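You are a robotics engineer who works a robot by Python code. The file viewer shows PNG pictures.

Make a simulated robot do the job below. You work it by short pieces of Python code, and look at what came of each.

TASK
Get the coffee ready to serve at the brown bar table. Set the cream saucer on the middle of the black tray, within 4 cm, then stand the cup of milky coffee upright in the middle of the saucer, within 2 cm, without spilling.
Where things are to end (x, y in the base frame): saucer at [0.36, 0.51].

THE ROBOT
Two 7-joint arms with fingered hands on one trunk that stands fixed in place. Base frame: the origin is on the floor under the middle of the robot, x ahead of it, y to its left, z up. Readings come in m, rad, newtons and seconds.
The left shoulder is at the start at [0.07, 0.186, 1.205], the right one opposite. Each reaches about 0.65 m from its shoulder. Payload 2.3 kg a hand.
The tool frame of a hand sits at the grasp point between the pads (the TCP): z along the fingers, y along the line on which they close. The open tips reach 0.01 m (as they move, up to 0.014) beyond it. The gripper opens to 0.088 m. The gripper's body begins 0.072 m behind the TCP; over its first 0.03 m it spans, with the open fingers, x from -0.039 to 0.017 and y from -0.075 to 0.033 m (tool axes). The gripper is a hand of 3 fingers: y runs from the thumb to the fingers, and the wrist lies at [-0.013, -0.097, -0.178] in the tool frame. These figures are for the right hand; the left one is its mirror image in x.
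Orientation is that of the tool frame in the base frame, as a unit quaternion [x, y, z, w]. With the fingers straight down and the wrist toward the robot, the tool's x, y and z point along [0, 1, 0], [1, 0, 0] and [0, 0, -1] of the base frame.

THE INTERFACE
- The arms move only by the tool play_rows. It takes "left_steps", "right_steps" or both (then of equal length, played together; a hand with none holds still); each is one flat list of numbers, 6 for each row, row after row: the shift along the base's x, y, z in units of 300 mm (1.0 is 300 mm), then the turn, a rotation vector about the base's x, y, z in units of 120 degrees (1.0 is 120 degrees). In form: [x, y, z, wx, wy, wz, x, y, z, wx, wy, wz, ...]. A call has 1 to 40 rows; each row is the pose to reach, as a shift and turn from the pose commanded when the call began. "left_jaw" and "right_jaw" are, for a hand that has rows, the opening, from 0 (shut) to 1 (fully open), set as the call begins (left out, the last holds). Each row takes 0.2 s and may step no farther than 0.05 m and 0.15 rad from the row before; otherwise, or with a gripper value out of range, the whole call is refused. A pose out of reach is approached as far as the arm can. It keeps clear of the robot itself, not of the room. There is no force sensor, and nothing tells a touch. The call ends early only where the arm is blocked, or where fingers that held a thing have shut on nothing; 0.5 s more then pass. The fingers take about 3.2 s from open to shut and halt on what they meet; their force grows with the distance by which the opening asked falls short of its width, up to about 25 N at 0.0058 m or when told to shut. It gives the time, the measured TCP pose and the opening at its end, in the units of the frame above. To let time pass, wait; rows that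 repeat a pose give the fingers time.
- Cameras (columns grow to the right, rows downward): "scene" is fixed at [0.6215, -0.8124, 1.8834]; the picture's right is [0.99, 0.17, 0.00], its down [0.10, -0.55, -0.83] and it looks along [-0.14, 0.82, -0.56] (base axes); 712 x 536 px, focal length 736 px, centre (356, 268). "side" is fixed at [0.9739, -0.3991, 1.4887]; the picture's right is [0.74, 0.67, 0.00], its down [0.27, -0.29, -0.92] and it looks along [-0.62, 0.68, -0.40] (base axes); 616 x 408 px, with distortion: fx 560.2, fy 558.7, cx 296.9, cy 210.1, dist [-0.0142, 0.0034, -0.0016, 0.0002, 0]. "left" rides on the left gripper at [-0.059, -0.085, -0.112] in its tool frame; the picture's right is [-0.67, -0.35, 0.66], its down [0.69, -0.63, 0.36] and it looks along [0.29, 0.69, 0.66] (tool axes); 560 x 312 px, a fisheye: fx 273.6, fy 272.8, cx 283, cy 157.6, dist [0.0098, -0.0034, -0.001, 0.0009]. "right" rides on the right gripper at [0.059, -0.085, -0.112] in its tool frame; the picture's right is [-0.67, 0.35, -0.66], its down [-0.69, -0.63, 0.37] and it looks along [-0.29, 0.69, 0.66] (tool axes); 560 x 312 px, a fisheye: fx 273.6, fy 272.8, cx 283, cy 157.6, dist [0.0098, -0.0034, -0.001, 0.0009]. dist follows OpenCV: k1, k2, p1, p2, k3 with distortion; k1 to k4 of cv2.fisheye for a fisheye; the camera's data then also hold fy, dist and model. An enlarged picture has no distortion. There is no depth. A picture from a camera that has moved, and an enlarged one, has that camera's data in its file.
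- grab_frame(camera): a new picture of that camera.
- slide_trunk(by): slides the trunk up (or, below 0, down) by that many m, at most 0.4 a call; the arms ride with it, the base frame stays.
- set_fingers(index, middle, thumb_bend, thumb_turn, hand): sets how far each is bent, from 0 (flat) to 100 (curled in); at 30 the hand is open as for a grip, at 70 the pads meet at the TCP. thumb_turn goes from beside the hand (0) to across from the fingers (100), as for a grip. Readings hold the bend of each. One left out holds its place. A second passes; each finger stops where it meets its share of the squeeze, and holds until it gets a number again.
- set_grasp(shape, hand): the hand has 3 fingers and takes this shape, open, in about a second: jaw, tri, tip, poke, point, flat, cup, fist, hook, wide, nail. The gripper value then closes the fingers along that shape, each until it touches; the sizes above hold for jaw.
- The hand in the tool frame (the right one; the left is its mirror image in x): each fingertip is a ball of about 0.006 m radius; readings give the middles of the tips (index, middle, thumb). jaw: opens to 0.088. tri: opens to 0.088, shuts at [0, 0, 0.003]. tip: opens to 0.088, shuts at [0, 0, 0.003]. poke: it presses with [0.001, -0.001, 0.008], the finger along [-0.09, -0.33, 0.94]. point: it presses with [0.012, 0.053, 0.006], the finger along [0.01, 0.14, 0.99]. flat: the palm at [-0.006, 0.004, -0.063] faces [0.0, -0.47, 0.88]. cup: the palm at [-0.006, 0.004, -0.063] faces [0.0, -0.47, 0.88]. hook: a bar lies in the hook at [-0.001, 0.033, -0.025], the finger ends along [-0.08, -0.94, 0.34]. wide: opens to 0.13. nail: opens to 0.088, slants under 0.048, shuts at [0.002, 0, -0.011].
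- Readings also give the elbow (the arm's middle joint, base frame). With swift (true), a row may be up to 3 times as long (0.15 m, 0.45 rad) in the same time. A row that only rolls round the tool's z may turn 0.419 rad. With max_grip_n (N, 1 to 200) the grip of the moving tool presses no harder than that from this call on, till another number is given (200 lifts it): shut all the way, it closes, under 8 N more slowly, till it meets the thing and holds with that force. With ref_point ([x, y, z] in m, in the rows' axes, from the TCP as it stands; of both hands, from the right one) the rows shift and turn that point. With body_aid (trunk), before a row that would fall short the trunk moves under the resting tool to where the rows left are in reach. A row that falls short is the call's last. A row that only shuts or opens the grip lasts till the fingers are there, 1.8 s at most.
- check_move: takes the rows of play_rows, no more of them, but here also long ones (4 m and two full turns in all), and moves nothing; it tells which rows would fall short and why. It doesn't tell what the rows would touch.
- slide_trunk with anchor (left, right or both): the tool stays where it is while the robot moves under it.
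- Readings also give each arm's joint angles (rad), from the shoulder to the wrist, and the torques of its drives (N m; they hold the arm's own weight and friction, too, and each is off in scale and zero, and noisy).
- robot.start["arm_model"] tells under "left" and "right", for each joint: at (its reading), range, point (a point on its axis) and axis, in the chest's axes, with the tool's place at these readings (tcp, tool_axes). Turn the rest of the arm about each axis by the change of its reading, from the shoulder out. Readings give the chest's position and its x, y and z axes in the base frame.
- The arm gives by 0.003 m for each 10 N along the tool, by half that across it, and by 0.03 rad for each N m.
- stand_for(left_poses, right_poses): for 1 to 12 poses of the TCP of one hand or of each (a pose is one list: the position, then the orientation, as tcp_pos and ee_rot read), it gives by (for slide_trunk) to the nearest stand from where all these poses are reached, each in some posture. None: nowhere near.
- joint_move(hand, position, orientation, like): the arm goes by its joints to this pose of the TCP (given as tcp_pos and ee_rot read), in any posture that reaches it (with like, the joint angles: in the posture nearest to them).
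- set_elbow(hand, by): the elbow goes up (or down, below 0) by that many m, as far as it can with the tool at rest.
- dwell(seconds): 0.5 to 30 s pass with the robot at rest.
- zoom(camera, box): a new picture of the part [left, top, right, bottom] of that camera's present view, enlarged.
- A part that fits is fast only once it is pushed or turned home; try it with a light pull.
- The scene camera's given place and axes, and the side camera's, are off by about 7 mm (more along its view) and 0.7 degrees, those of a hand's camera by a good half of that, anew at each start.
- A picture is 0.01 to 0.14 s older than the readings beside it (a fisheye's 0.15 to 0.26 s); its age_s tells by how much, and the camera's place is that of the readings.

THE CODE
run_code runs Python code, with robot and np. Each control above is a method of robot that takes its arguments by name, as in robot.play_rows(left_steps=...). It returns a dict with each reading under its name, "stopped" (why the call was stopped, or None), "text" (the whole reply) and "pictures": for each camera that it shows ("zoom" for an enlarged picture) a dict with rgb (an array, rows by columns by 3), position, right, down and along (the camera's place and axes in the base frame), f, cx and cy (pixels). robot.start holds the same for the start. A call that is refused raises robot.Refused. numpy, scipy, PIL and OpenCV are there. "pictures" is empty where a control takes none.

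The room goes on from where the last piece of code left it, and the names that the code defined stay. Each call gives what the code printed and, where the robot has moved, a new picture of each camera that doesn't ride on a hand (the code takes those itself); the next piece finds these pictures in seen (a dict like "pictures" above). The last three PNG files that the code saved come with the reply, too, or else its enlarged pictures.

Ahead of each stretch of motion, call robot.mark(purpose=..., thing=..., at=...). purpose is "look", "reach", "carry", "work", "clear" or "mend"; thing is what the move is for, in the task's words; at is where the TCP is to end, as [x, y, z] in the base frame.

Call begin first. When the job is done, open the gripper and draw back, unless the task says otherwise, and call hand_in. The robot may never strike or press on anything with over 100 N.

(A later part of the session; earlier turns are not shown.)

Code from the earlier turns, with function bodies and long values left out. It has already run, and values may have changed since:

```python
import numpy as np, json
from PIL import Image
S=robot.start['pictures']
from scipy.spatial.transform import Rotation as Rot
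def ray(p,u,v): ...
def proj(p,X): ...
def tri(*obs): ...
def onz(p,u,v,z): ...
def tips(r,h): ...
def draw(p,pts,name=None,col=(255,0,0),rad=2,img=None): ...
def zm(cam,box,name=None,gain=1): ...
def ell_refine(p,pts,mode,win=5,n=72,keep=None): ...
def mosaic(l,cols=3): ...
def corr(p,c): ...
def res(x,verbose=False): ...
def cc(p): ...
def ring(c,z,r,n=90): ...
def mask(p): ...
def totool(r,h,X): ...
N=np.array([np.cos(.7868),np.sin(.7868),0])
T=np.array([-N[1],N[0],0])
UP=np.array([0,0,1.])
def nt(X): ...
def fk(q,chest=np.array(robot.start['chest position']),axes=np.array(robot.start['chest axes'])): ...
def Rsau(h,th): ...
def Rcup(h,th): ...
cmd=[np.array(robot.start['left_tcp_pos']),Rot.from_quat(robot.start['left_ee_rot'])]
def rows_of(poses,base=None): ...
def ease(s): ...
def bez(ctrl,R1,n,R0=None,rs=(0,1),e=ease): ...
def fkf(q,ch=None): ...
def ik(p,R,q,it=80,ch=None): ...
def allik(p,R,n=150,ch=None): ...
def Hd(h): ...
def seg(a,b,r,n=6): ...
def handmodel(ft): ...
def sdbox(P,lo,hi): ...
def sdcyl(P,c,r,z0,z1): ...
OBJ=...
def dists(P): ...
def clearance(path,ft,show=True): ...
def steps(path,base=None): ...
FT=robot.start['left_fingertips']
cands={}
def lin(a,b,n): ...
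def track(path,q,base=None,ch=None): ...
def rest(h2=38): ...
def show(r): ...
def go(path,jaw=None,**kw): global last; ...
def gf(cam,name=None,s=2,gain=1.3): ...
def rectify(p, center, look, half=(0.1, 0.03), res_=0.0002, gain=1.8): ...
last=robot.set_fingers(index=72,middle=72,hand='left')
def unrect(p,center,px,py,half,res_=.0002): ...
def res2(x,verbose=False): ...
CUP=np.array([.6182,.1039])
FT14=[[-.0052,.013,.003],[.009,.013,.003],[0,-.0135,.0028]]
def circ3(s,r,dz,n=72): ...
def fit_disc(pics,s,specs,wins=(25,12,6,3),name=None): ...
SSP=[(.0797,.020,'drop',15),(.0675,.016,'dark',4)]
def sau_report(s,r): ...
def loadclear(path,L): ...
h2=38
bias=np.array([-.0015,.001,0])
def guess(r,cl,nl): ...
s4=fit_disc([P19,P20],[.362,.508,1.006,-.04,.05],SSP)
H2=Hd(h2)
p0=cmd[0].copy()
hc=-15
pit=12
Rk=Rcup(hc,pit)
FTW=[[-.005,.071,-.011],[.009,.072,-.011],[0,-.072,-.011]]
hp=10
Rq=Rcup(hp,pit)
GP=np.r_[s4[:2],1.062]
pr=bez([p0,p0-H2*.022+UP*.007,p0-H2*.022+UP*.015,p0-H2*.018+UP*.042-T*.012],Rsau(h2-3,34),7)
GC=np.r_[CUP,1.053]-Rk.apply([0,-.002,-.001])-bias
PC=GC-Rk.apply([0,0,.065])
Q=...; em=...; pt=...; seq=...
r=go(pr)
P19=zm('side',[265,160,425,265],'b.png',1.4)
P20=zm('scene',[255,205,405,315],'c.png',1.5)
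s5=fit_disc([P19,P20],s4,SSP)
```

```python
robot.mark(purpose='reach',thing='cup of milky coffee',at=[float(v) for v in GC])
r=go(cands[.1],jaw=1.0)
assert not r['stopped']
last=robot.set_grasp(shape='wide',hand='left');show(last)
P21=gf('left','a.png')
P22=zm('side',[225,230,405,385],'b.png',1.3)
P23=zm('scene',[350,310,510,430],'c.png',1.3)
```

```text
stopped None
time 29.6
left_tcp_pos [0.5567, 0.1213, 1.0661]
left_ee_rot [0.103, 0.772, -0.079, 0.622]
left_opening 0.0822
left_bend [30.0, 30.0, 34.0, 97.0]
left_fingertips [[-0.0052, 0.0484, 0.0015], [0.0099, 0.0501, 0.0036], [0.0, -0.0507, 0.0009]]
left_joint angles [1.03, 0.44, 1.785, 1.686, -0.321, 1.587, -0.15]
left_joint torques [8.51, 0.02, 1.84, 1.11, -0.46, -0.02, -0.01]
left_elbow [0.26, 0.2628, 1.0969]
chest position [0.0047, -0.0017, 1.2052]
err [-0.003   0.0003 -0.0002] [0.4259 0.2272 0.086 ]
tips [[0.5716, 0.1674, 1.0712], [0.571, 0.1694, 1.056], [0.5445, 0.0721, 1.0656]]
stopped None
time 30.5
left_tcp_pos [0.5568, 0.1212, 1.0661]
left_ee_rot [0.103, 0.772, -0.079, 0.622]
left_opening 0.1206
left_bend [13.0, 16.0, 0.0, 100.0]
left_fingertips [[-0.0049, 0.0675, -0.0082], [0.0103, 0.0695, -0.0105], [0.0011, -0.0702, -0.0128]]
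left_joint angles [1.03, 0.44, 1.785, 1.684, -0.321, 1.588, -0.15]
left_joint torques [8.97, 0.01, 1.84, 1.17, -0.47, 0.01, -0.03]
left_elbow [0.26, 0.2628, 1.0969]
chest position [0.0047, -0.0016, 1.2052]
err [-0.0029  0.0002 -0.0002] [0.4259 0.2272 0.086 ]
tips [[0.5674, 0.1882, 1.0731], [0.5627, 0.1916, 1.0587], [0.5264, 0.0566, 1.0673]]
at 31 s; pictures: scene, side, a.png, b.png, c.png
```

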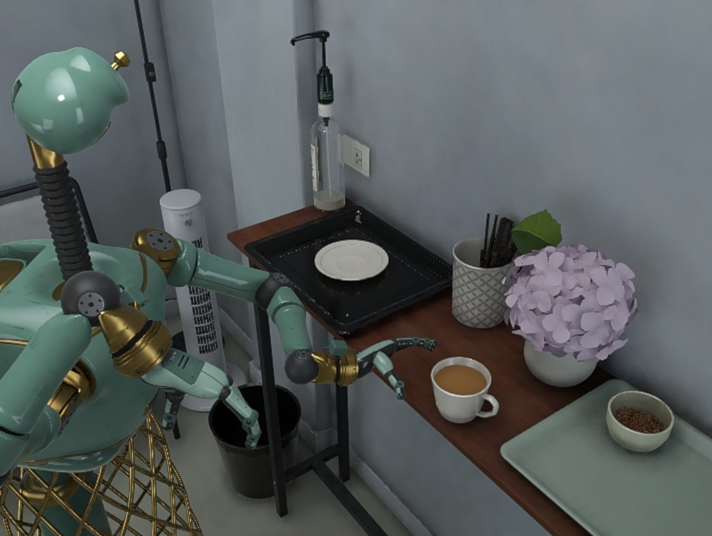

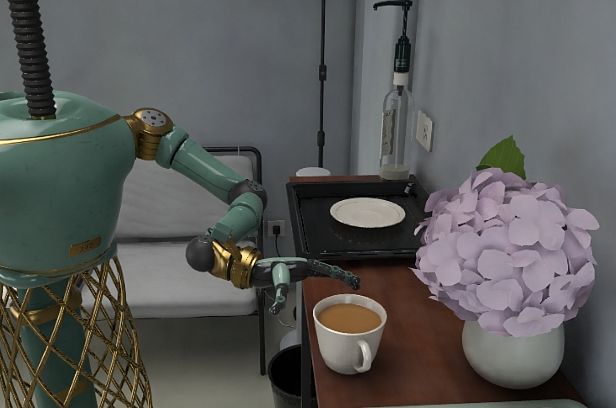

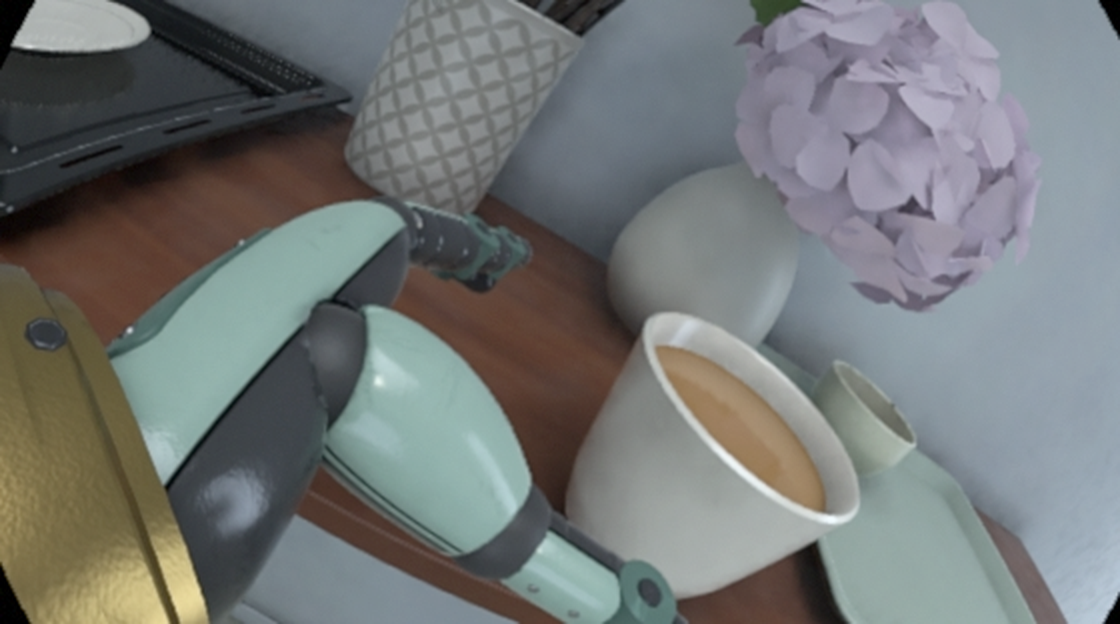

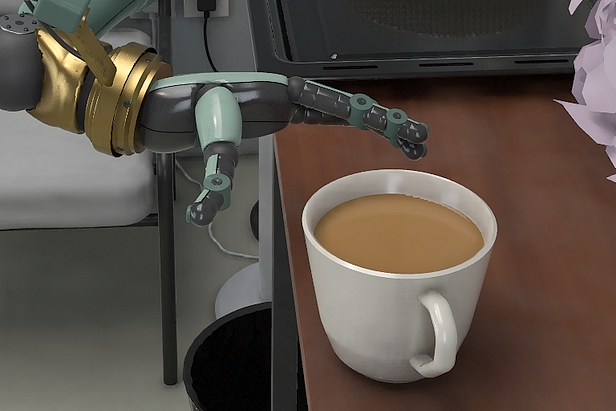

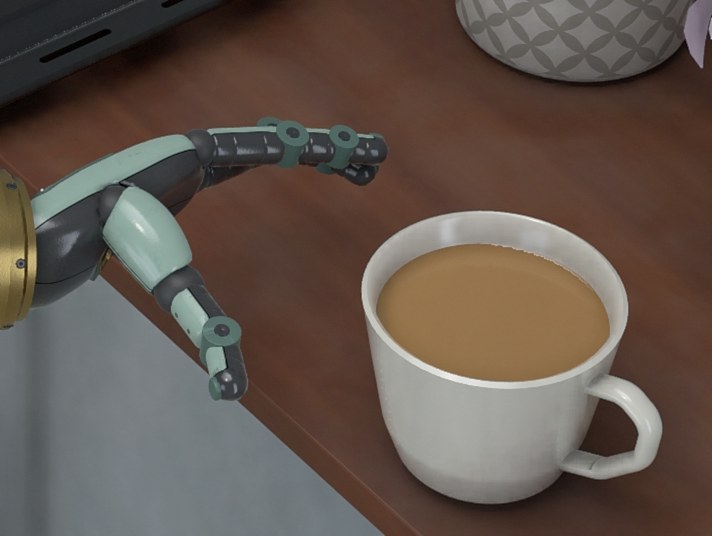

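```python
a_,b_,c_=cc(P23),cc(P22),cc(P21)
for k,(a,b) in {'iT':((372,149),(417,132)),'mT':((362,171),(415,149)),'tT':((230,384),(201,214)),'tI':((222,331),(216,181)),'tM':((180,293),(221,155)),'iP':((292,132),(361,101)),'iD':((344,135),(397,115))}.items():
    X,e=tri((a_,*a),(b_,*b));print(k,totool(last,'left',X),e)
print('cup in tool',totool(last,'left',np.r_[CUP,1.053]))
P24=zm('left',[275,145,440,305])
im=draw(cc(P24),np.vstack([ring(CUP,1.0792,.048),ring(CUP,1.008,.0335)]),rad=1)
im=draw(cc(P24),ring(CUP,1.064,.043),rad=1,col=(0,255,0),img=im)
im2=draw(a_,ring(CUP,1.064,.043),rad=1,col=(0,255,0))
Image.fromarray(mosaic([im,im2],2)).save('a.png')
print('flowers',tri((cc(S['scene']),570,300),(cc(S['side']),505,250),(c_,445,72)))
print('vase',tri((cc(S['scene']),560,352),(cc(S['side']),513,340),(c_,352,132)))
```

```text
iT [-0.0041  0.0692 -0.0091] [0.0001, 0.0001]
mT [ 0.0109  0.0719 -0.0104] [0.0003, 0.0003]
tT [ 0.0013 -0.0698 -0.0114] [0.0, 0.0]
tI [-0.0062 -0.0549 -0.0225] [0.0001, 0.0001]
tM [ 0.0015 -0.0379 -0.0447] [0.0011, 0.0011]
iP [-0.0122  0.0498 -0.0377] [0.0003, 0.0003]
iD [-0.0108  0.0622 -0.0201] [0.0001, 0.0001]
cup in tool [-0.0008 -0.001   0.0651]
flowers (array([0.7782, 0.1759, 1.1987]), [0.0011, 0.0007, 0.0009])
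vase (array([0.7868, 0.2306, 1.0531]), [0.005, 0.0034, 0.0071])
at 31 s; pictures: a.png
```

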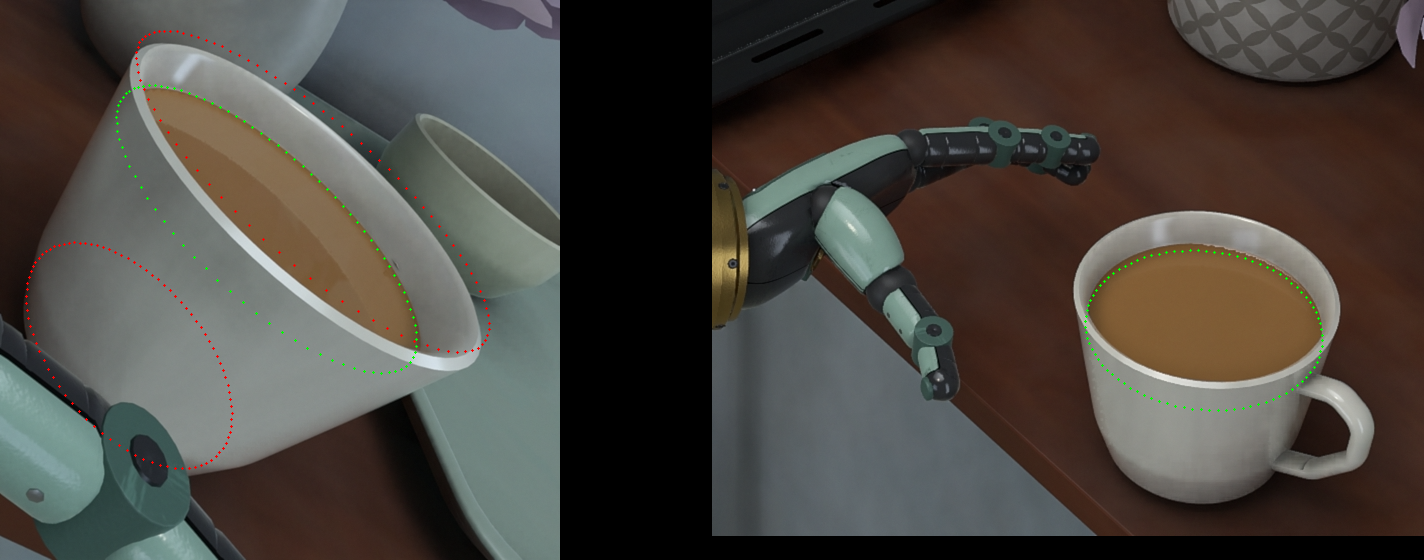

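```python
bias=np.array([-.002,.0005,-.0005])
GC=np.r_[CUP,1.051]-Rk.apply([0,.006,.004])-bias
robot.mark(purpose='reach',thing='cup of milky coffee',at=[float(v) for v in GC])
r=go(bez([cmd[0],GC-Rk.apply([0,0,.025]),GC],Rk,8))
print('cup in tool',totool(last,'left',np.r_[CUP,1.051]))
P25=zm('scene',[385,325,515,430])
CSP=[(.048,.0798,'drop',8)]
r=go([(GC,Rk)],jaw=0.0)
P26=zm('scene',[385,325,515,430]);P27=zm('side',[260,265,410,385],'b.png',1.3)
Image.fromarray(mosaic([P25['rgb'],P26['rgb']],2)).save('c.png')
P28=gf('left','a.png')
```

```text
stopped None
time 32.5
left_tcp_pos [0.6115, 0.0977, 1.0502]
left_ee_rot [0.103, 0.772, -0.079, 0.622]
left_opening 0.1296
left_bend [13.0, 15.0, 0.0, 100.0]
left_fingertips [[-0.0052, 0.0702, -0.0123], [0.0106, 0.0709, -0.0119], [0.0004, -0.0709, -0.013]]
left_joint angles [1.1, 0.218, 1.766, 1.215, -0.309, 1.356, -0.082]
left_joint torques [9.97, 0.08, 1.58, 1.46, -0.43, 0.12, -0.05]
left_elbow [0.2712, 0.2116, 1.1048]
chest position [0.006, -0.0027, 1.204]
err [-0.0034 -0.0009 -0.0021] [0.4259 0.2272 0.086 ]
tips [[0.619, 0.1683, 1.0583], [0.6163, 0.1698, 1.0428], [0.5809, 0.0325, 1.0521]]
cup in tool [-0.0018  0.0077  0.0046]
stopped None
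time 35.8
left_tcp_pos [0.6111, 0.0976, 1.0502]
left_ee_rot [0.102, 0.772, -0.08, 0.622]
left_opening 0.0857
left_bend [30.0, 30.0, 35.0, 98.0]
left_fingertips [[-0.005, 0.0528, 0.0002], [0.0102, 0.0499, 0.0032], [0.0004, -0.0396, 0.0024]]
left_joint angles [1.1, 0.218, 1.766, 1.211, -0.307, 1.354, -0.08]
left_joint torques [10.89, -0.25, 1.83, 0.56, -0.62, 0.11, 0.02]
left_elbow [0.2765, 0.2141, 1.1055]
chest position [0.0047, -0.0029, 1.2059]
err [-0.0038 -0.001  -0.0021] [0.2661 0.2483 0.1028]
tips [[0.6259, 0.1483, 1.0552], [0.6249, 0.1456, 1.0397], [0.6031, 0.0588, 1.0492]]
at 36 s; pictures: scene, side, b.png, c.png, a.png
```

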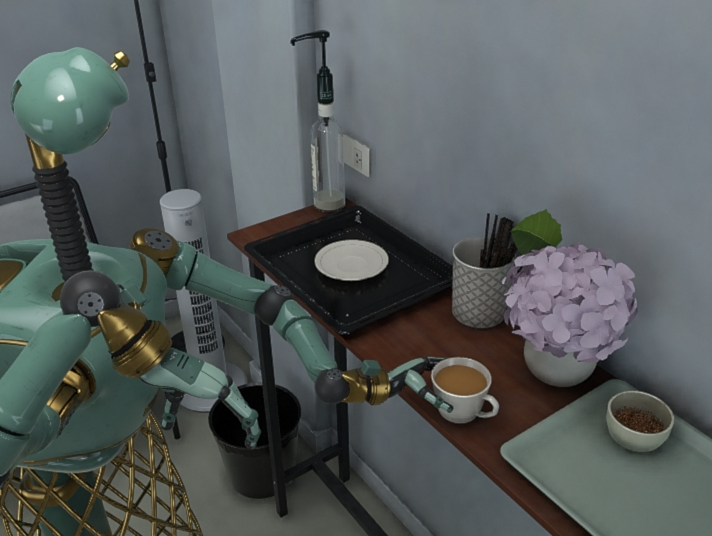

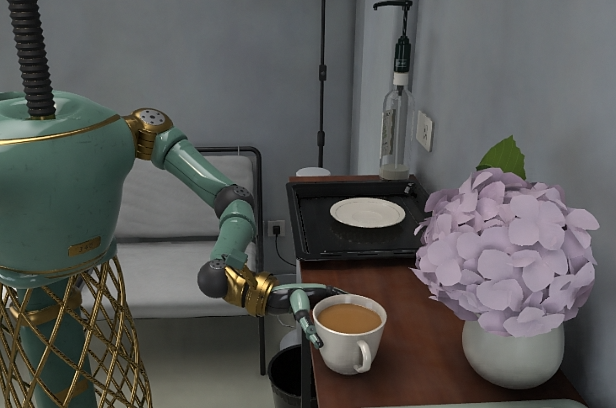

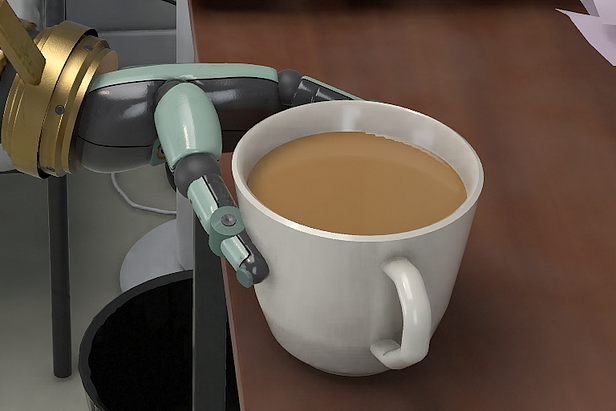

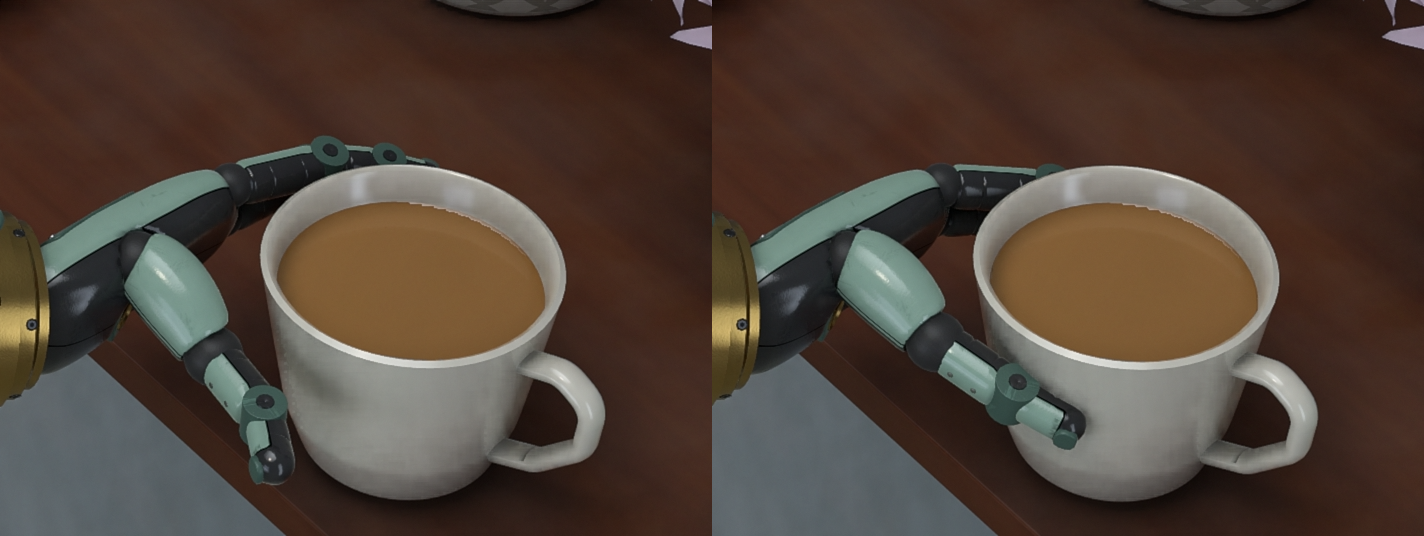

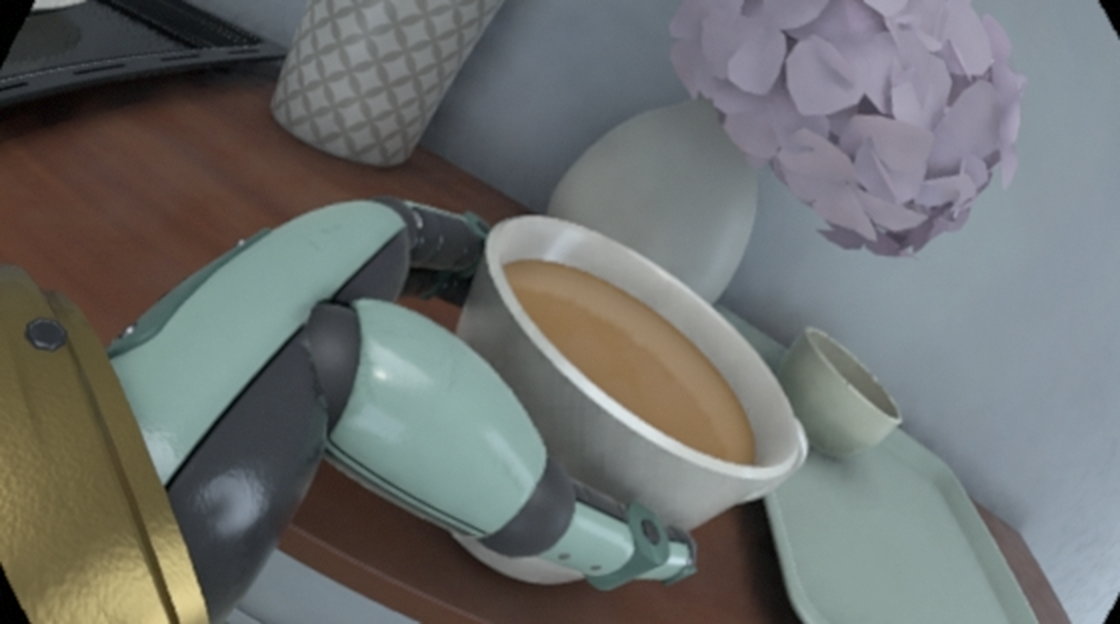

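```python
def fit_cup(pics,s,name=None):
    # outer rim edge (bright to darker going outward)
    return fit_disc(pics,s,[(.048,.0798,'drop',4)],wins=(14,8,4,3),name=name)
def cup_report(s,r):
    R=Rot.from_rotvec([s[3],s[4],0]);nrm=R.apply(UP);top=s[:3]+nrm*.0798
    print('cup base',s[:3],'rim',top,'tilt',np.degrees(np.hypot(s[3],s[4])).round(1),'toward',np.degrees(np.arctan2(nrm[1],nrm[0])).round(0))
    cl,nl=totool(r,'left',s[:3]),Rot.from_quat(r['left_ee_rot']).inv().apply(nrm)
    print('base in tool',cl,'rim in tool',totool(r,'left',top),'normal',nl);return cl,nl
k0=fit_cup([P26,P27],[*CUP,.9994,0,0]);cl0,nl0=cup_report(k0,last)
robot.mark(purpose='carry',thing='cup of milky coffee',at=[0.36,0.503,1.06])
r=go(bez([cmd[0],cmd[0]+UP*.018-Hd(hc)*.002],Rk,6))
P29=zm('scene',[385,315,515,430]);P30=zm('side',[260,255,410,385],'b.png',1.3)
k1=fit_cup([P29,P30],guess(last,cl0,nl0),'c.png');cl1,nl1=cup_report(k1,last)
P31=gf('left','a.png')
```

```text
fit n 144 med 0.03
cup base [0.6182 0.1033 0.9994] rim [0.6186 0.1032 1.0792] tilt 0.3 toward -5.0
base in tool [0.0485 0.0071 0.0161] rim in tool [-0.0296  0.0075 -0.0006] normal [-0.9779  0.0042 -0.209 ]
stopped None
time 38.1
left_tcp_pos [0.6123, 0.0997, 1.0692]
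left_ee_rot [0.103, 0.773, -0.08, 0.621]
left_opening 0.0862
left_bend [29.0, 30.0, 45.0, 98.0]
left_fingertips [[-0.0044, 0.0522, -0.0009], [0.0099, 0.0513, 0.003], [0.0007, -0.0389, 0.0037]]
left_joint angles [1.134, 0.243, 1.78, 1.283, -0.271, 1.398, -0.129]
left_joint torques [12.96, -0.11, 2.19, 1.51, -1.24, -0.06, 0.17]
left_elbow [0.278, 0.221, 1.112]
chest position [0.0078, -0.0026, 1.2057]
err [-0.0006  0.0006 -0.0011] [0.3585 0.3986 0.0167]
tips [[0.6259, 0.1501, 1.0739], [0.6263, 0.1491, 1.0591], [0.6056, 0.0612, 1.0676]]
fit n 143 med 0.06
cup base [0.6166 0.1052 1.0168] rim [0.6203 0.1047 1.0965] tilt 2.7 toward -7.0
base in tool [0.0506 0.0062 0.014 ] rim in tool [-0.028   0.007   0.0004] normal [-0.9853  0.0108 -0.1703]
at 38 s; pictures: scene, side, b.png, c.png, a.png
```

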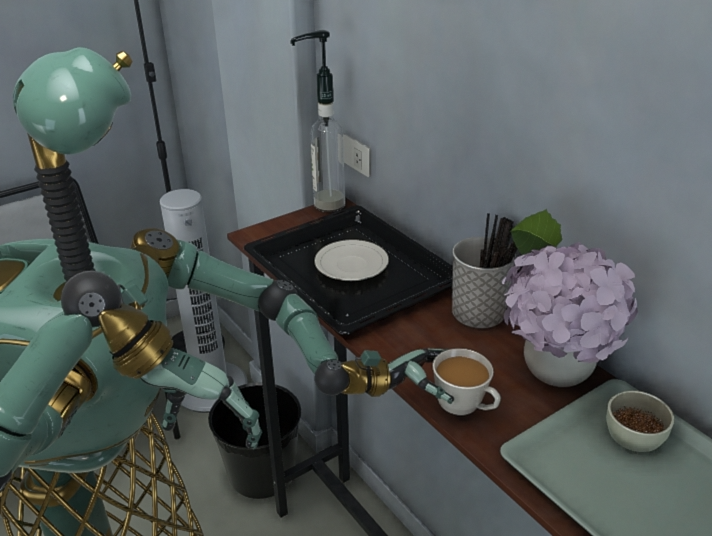

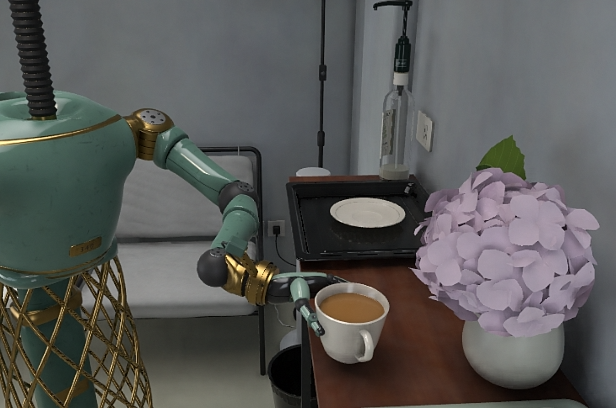

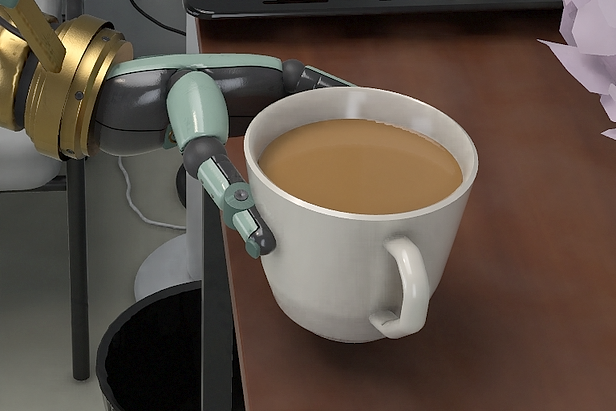

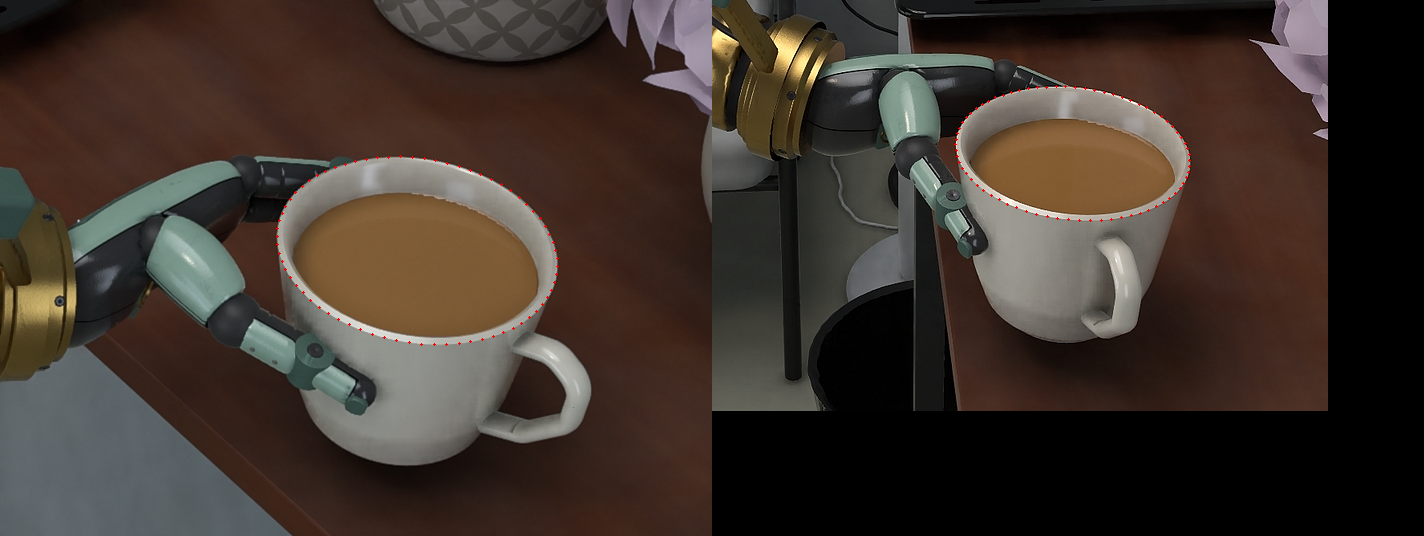

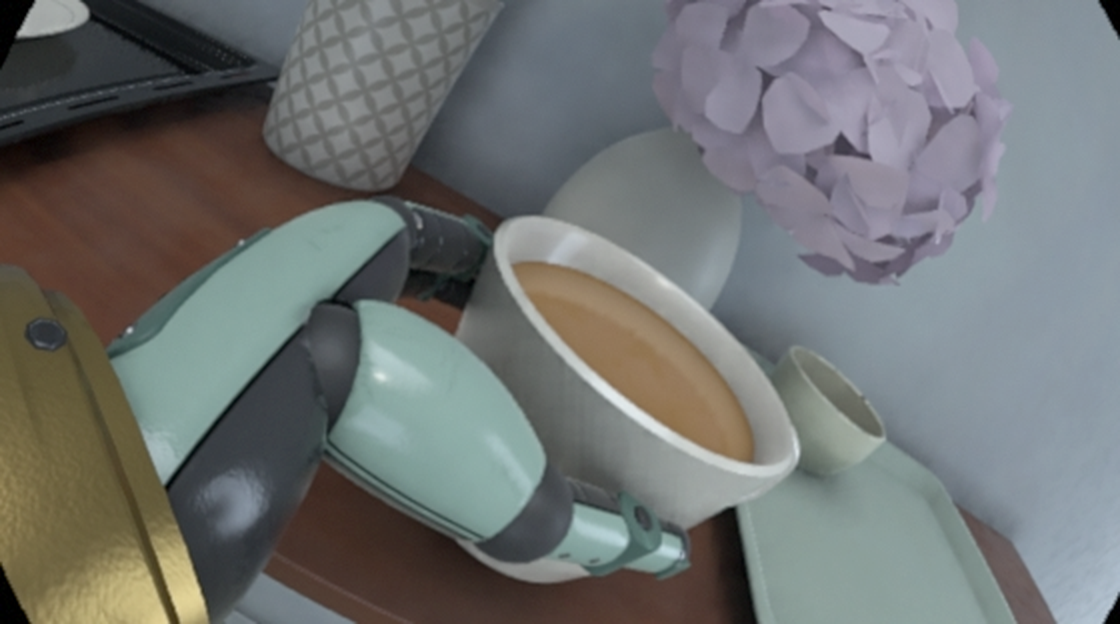

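```python
FTC=last['left_fingertips'];Rh=Rot.from_quat(last['left_ee_rot'])
CL=np.vstack([totool(last,'left',circ3(k1,a,b,24)) for a,b in((.025,0),(.0335,.008),(.048,.08))]+[totool(last,'left',k1[:3]+[.063,-.046,z])[None] for z in(.035,.065)])
def level(R,nl):
    n_=R.apply(nl);a=np.cross(n_,UP);return Rot.from_rotvec(a/np.linalg.norm(a)*np.arcsin(np.linalg.norm(a)))*R
nlc=cmd[1].inv().apply(Rh.apply(nl1))
OBJ.pop('cup',None);OBJ['flowers']=((.778,.176),.11,1.09,1.32)
for hp in(-10,0,10):
    Rq=level(Rcup(hp,pit),nlc);GP=np.r_[s5[:2],1.0095]-Rq.apply(cl1)-np.array([-.002,0,-.001])
    HV=GP+UP*.02
    pk=bez([cmd[0],cmd[0]+UP*.045+T*.07-N*.005,HV+UP*.05-T*.08-N*.03,HV],Rq,28)
    print(hp,steps(pk),robot.check_move(left_steps=rows_of(pk+[(GP,Rq),(GP-Hd(hp)*.08+UP*.03,Rq)]))['text'].split('\n')[0])
    clearance(pk+[(GP,Rq)],FTC);loadclear(pk[:-5],CL)
    Q,em=track(pk+[(GP,Rq)],np.array(last['left_joint angles']));print(Q[-1].round(2),Q[:,3].max(),fkf(Q[-1])[2][3:6].round(3).tolist())
    cands[hp]=(pk,GP,Rq)
print([(round(float(np.hypot(*((p+R.apply(cl1))[:2]-s5[:2]))),3),round(float((p+R.apply(cl1))[2]),3)) for p,R in pk])
P29=zm('scene',[385,315,515,430]);P30=zm('side',[260,255,410,385])
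k2=fit_cup([P29,P30],k1);cl2,nl2=cup_report(k2,last)
print(robot.grab_frame(camera='left')['text'][:200])
```

```text
-10 (np.float64(0.0324), 0.005) every row is in reach
{'table': (0.0323, 28, [0.043, -0.058, -0.126]), 'tray': (0.0124, 28, [0.043, -0.073, -0.146]), 'saucer': (0.0169, 28, [0.022, 0.018, -0.08]), 'flowers': (0.0407, 0, [-0.004, 0.052, -0.001])}
load {'table': (0.0165, 0), 'tray': (0.0359, 16), 'saucer': (0.0185, 22), 'flowers': (0.0155, 0)}
[ 0.9   1.91  1.39  1.86 -0.99  0.79  1.08] 2.314891878900044 [[0.027, 0.409, 1.235], [0.071, 0.435, 1.185], [0.167, 0.441, 1.078]]
0 (np.float64(0.0323), 0.014) every row is in reach
{'table': (0.0323, 28, [0.043, -0.058, -0.126]), 'tray': (0.01, 28, [0.043, -0.058, -0.126]), 'saucer': (0.0169, 28, [0.022, 0.018, -0.08]), 'flowers': (0.0407, 0, [-0.004, 0.052, -0.001])}
load {'table': (0.0165, 0), 'tray': (0.036, 16), 'saucer': (0.0186, 22), 'flowers': (0.0155, 0)}
[ 0.78  1.87  1.52  1.99 -0.65  1.    0.82] 2.331928144846949 [[0.04, 0.411, 1.236], [0.086, 0.426, 1.184], [0.182, 0.408, 1.078]]
10 (np.float64(0.0322), 0.023) every row is in reach
{'table': (0.0323, 28, [0.043, -0.058, -0.126]), 'tray': (0.0093, 28, [0.043, -0.058, -0.126]), 'saucer': (0.0169, 28, [0.022, 0.018, -0.08]), 'flowers': (0.0408, 0, [-0.004, 0.052, -0.001])}
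load {'table': (0.0165, 0), 'tray': (0.0359, 16), 'saucer': (0.0186, 22), 'flowers': (0.0155, 0)}
[ 0.72  1.79  1.63  2.07 -0.41  1.23  0.65] 2.3311060176731715 [[0.055, 0.414, 1.226], [0.106, 0.417, 1.176], [0.203, 0.378, 1.078]]
[(0.479, 1.018), (0.477, 1.02), (0.473, 1.022), (0.467, 1.025), (0.458, 1.029), (0.446, 1.033), (0.431, 1.037), (0.413, 1.041), (0.392, 1.045), (0.368, 1.049), (0.34, 1.053), (0.311, 1.056), (0.28, 1.058), (0.248, 1.06), (0.215, 1.061), (0.184, 1.061), (0.153, 1.06), (0.125, 1.058), (0.099, 1.056), (0.076, 1.053), (0.057, 1.049), (0.041, 1.045), (0.028, 1.042), (0.017, 1.038), (0.01, 1.035), (0.005, 1.033), (0.003, 1.031), (0.002, 1.03)]
fit n 143 med 0.08
cup base [0.6166 0.1052 1.0168] rim [0.6203 0.1047 1.0965] tilt 2.7 toward -7.0
base in tool [0.0506 0.0062 0.014 ] rim in tool [-0.028   0.007   0.0004] normal [-0.9854  0.0109 -0.17  ]
taken
at 38 s; pictures: scene, side, 135_zoom.png, 136_zoom.png
```

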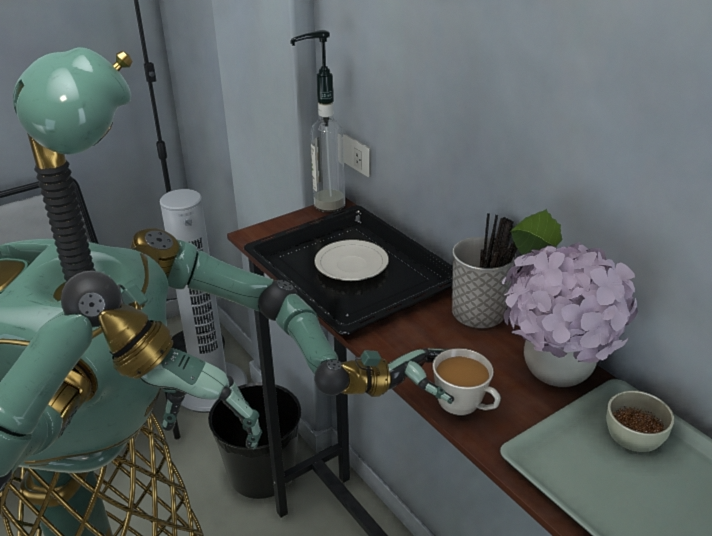

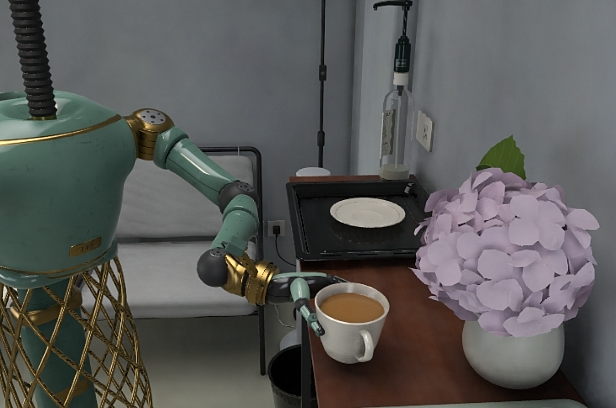

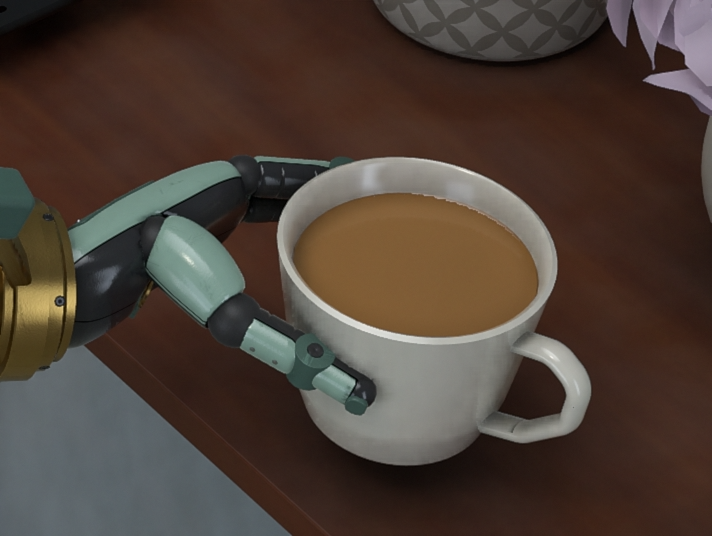

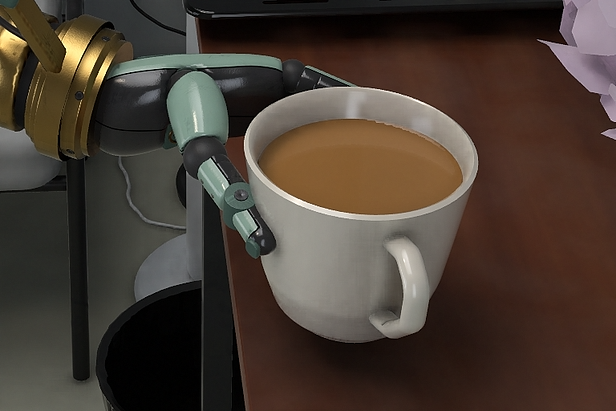

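```python
hp=-10;pk,GP,Rq=cands[hp];HV=GP+UP*.02
pk=bez([cmd[0],cmd[0]+UP*.04+T*.07-N*.01,HV+UP*.045-T*.08-N*.03,HV],Rq,30)
loadclear(pk[:-8],CL)
robot.mark(purpose='carry',thing='cup of milky coffee',at=[float(v) for v in GP])
r=go(pk)
P32=zm('scene',[280,195,405,295]);P33=zm('side',[270,140,420,245],'b.png',1.3)
k3=fit_cup([P32,P33],guess(last,cl1,nl1),'c.png');cl3,nl3=cup_report(k3,last)
P34=gf('left','a.png')
```

```text
load {'table': (0.0163, 0), 'tray': (0.0323, 17), 'saucer': (0.0255, 21), 'flowers': (0.0155, 0)}
stopped None
time 45.2
left_tcp_pos [0.3564, 0.5069, 1.0819]
left_ee_rot [0.067, 0.76, -0.054, 0.644]
left_opening 0.086
left_bend [29.0, 29.0, 45.0, 99.0]
left_fingertips [[-0.0044, 0.0522, -0.0009], [0.0099, 0.0513, 0.003], [0.0007, -0.0389, 0.0037]]
left_joint angles [0.836, 1.983, 1.497, 1.929, -0.944, 0.761, 1.056]
left_joint torques [3.11, 5.48, 2.95, -1.0, -0.34, 1.12, 0.16]
left_elbow [0.0175, 0.4035, 1.2502]
chest position [0.0042, 0.0025, 1.2046]
err [-0.0022  0.0008 -0.0007] [-0.1093  0.1599  0.1205]
tips [[0.3652, 0.5583, 1.0866], [0.3665, 0.5573, 1.0719], [0.3532, 0.468, 1.0804]]
fit n 142 med 0.05
cup base [0.3635 0.5123 1.0299] rim [0.3635 0.5134 1.1097] tilt 0.8 toward 91.0
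base in tool [0.0503 0.0063 0.0145] rim in tool [-0.0283  0.0078  0.0012] normal [-0.9857  0.0186 -0.1672]
at 46 s; pictures: scene, side, b.png, c.png, a.png
```

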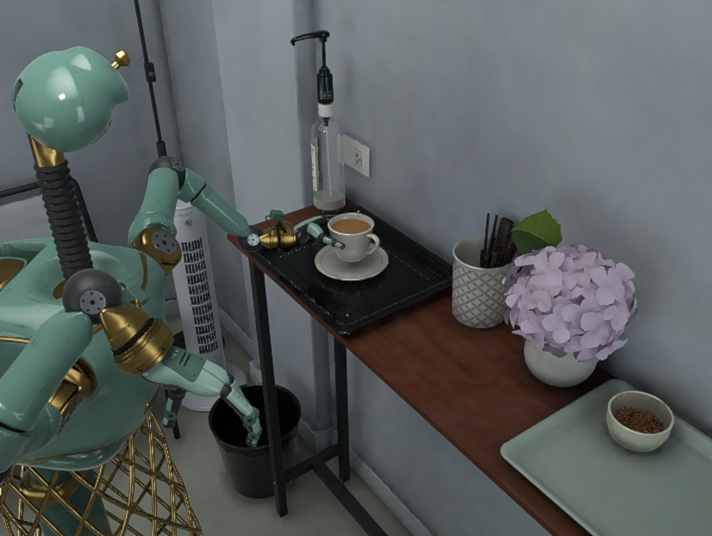

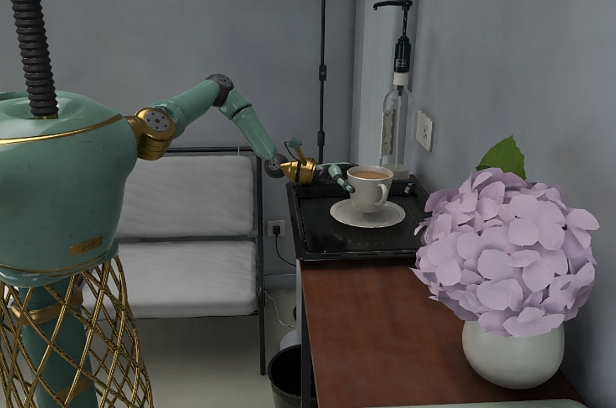

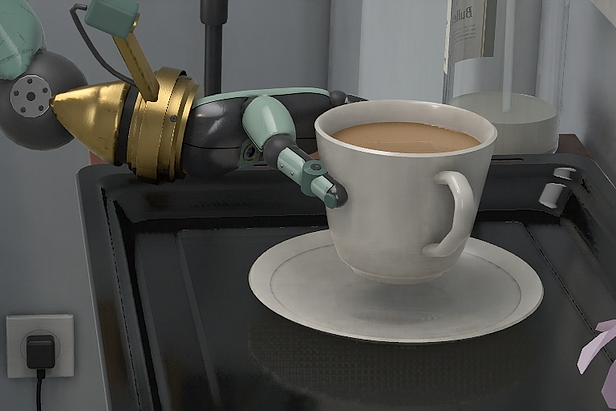

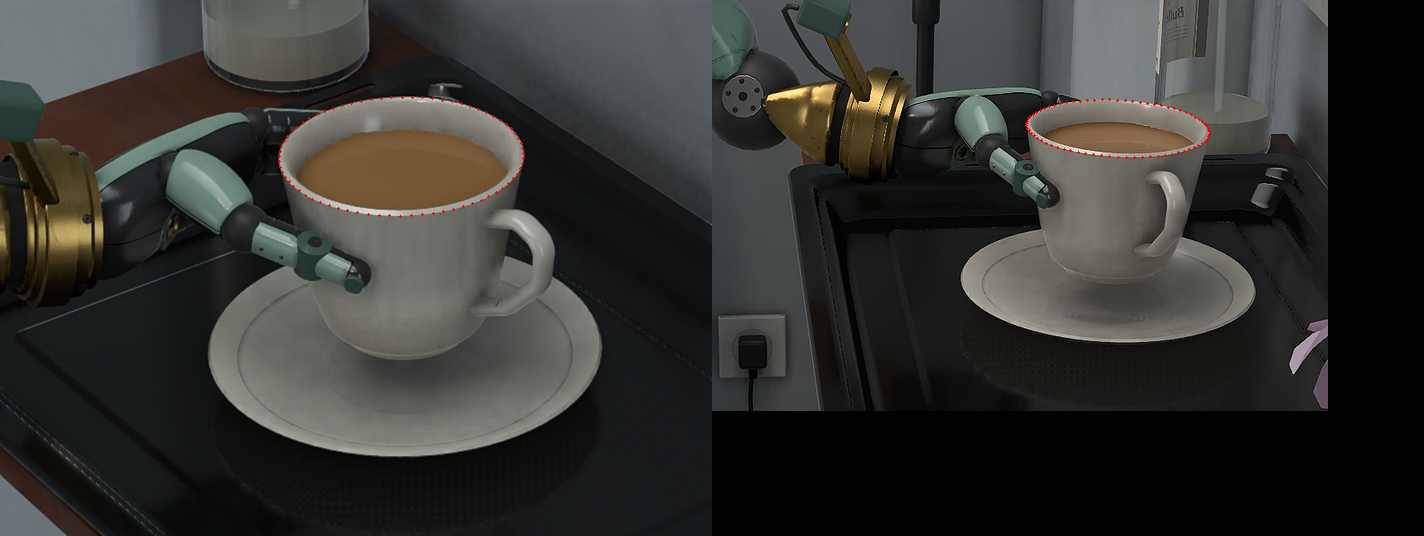

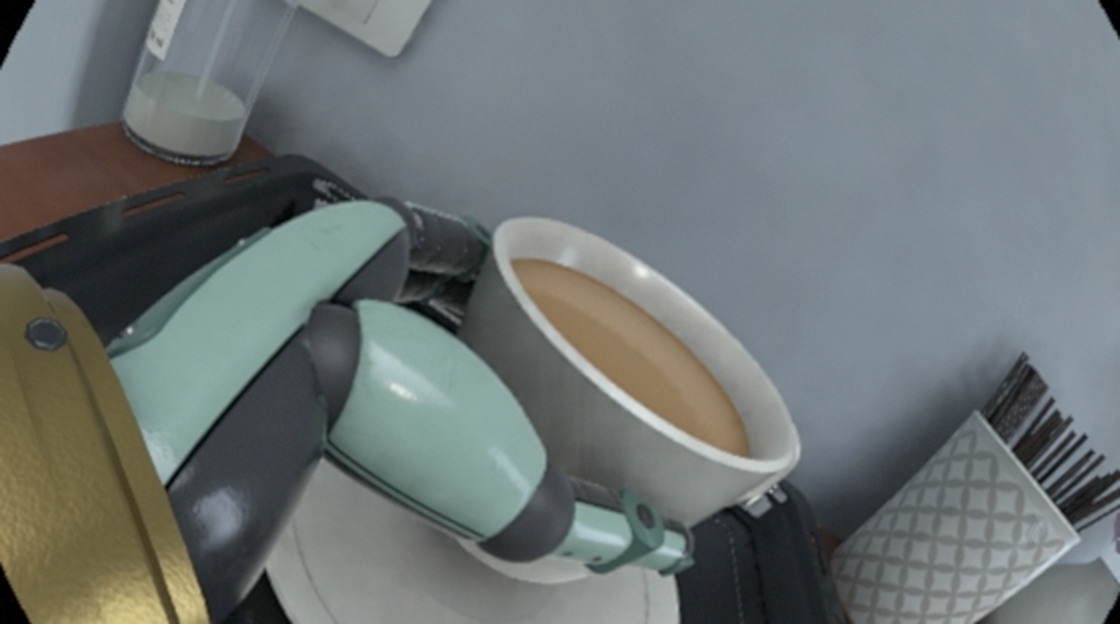

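```python
r=go(bez([cmd[0],cmd[0]+[0,-.0008,-.023]],Rq,8))
P32=zm('scene',[280,195,405,295]);P33=zm('side',[270,140,420,245],'b.png',1.3)
k4=fit_cup([P32,P33],guess(last,cl3,nl3),'c.png');cl4,nl4=cup_report(k4,last)
```

```text
stopped None
time 47.9
left_tcp_pos [0.3559, 0.5041, 1.0602]
left_ee_rot [0.069, 0.76, -0.052, 0.644]
left_opening 0.0855
left_bend [29.0, 29.0, 45.0, 98.0]
left_fingertips [[-0.0049, 0.0528, -0.0011], [0.0099, 0.0513, 0.003], [0.0001, -0.0387, 0.003]]
left_joint angles [0.84, 1.908, 1.422, 1.878, -0.983, 0.834, 1.087]
left_joint torques [0.92, 3.7, 1.36, -0.31, -0.22, 0.34, 0.09]
left_elbow [0.0287, 0.4089, 1.2381]
chest position [0.0031, 0.0019, 1.2057]
err [-0.0027 -0.0012  0.0006] [0.2125 0.1319 0.0944]
tips [[0.3647, 0.5561, 1.0657], [0.366, 0.5545, 1.0504], [0.3521, 0.4655, 1.0592]]
fit n 142 med 0.04
cup base [0.3635 0.5113 1.0088] rim [0.3637 0.511  1.0886] tilt 0.3 toward -58.0
base in tool [0.0497 0.0079 0.0146] rim in tool [-0.029   0.0084  0.0017] normal [-0.9868  0.0064 -0.1619]
at 48 s; pictures: scene, side, b.png, c.png
```

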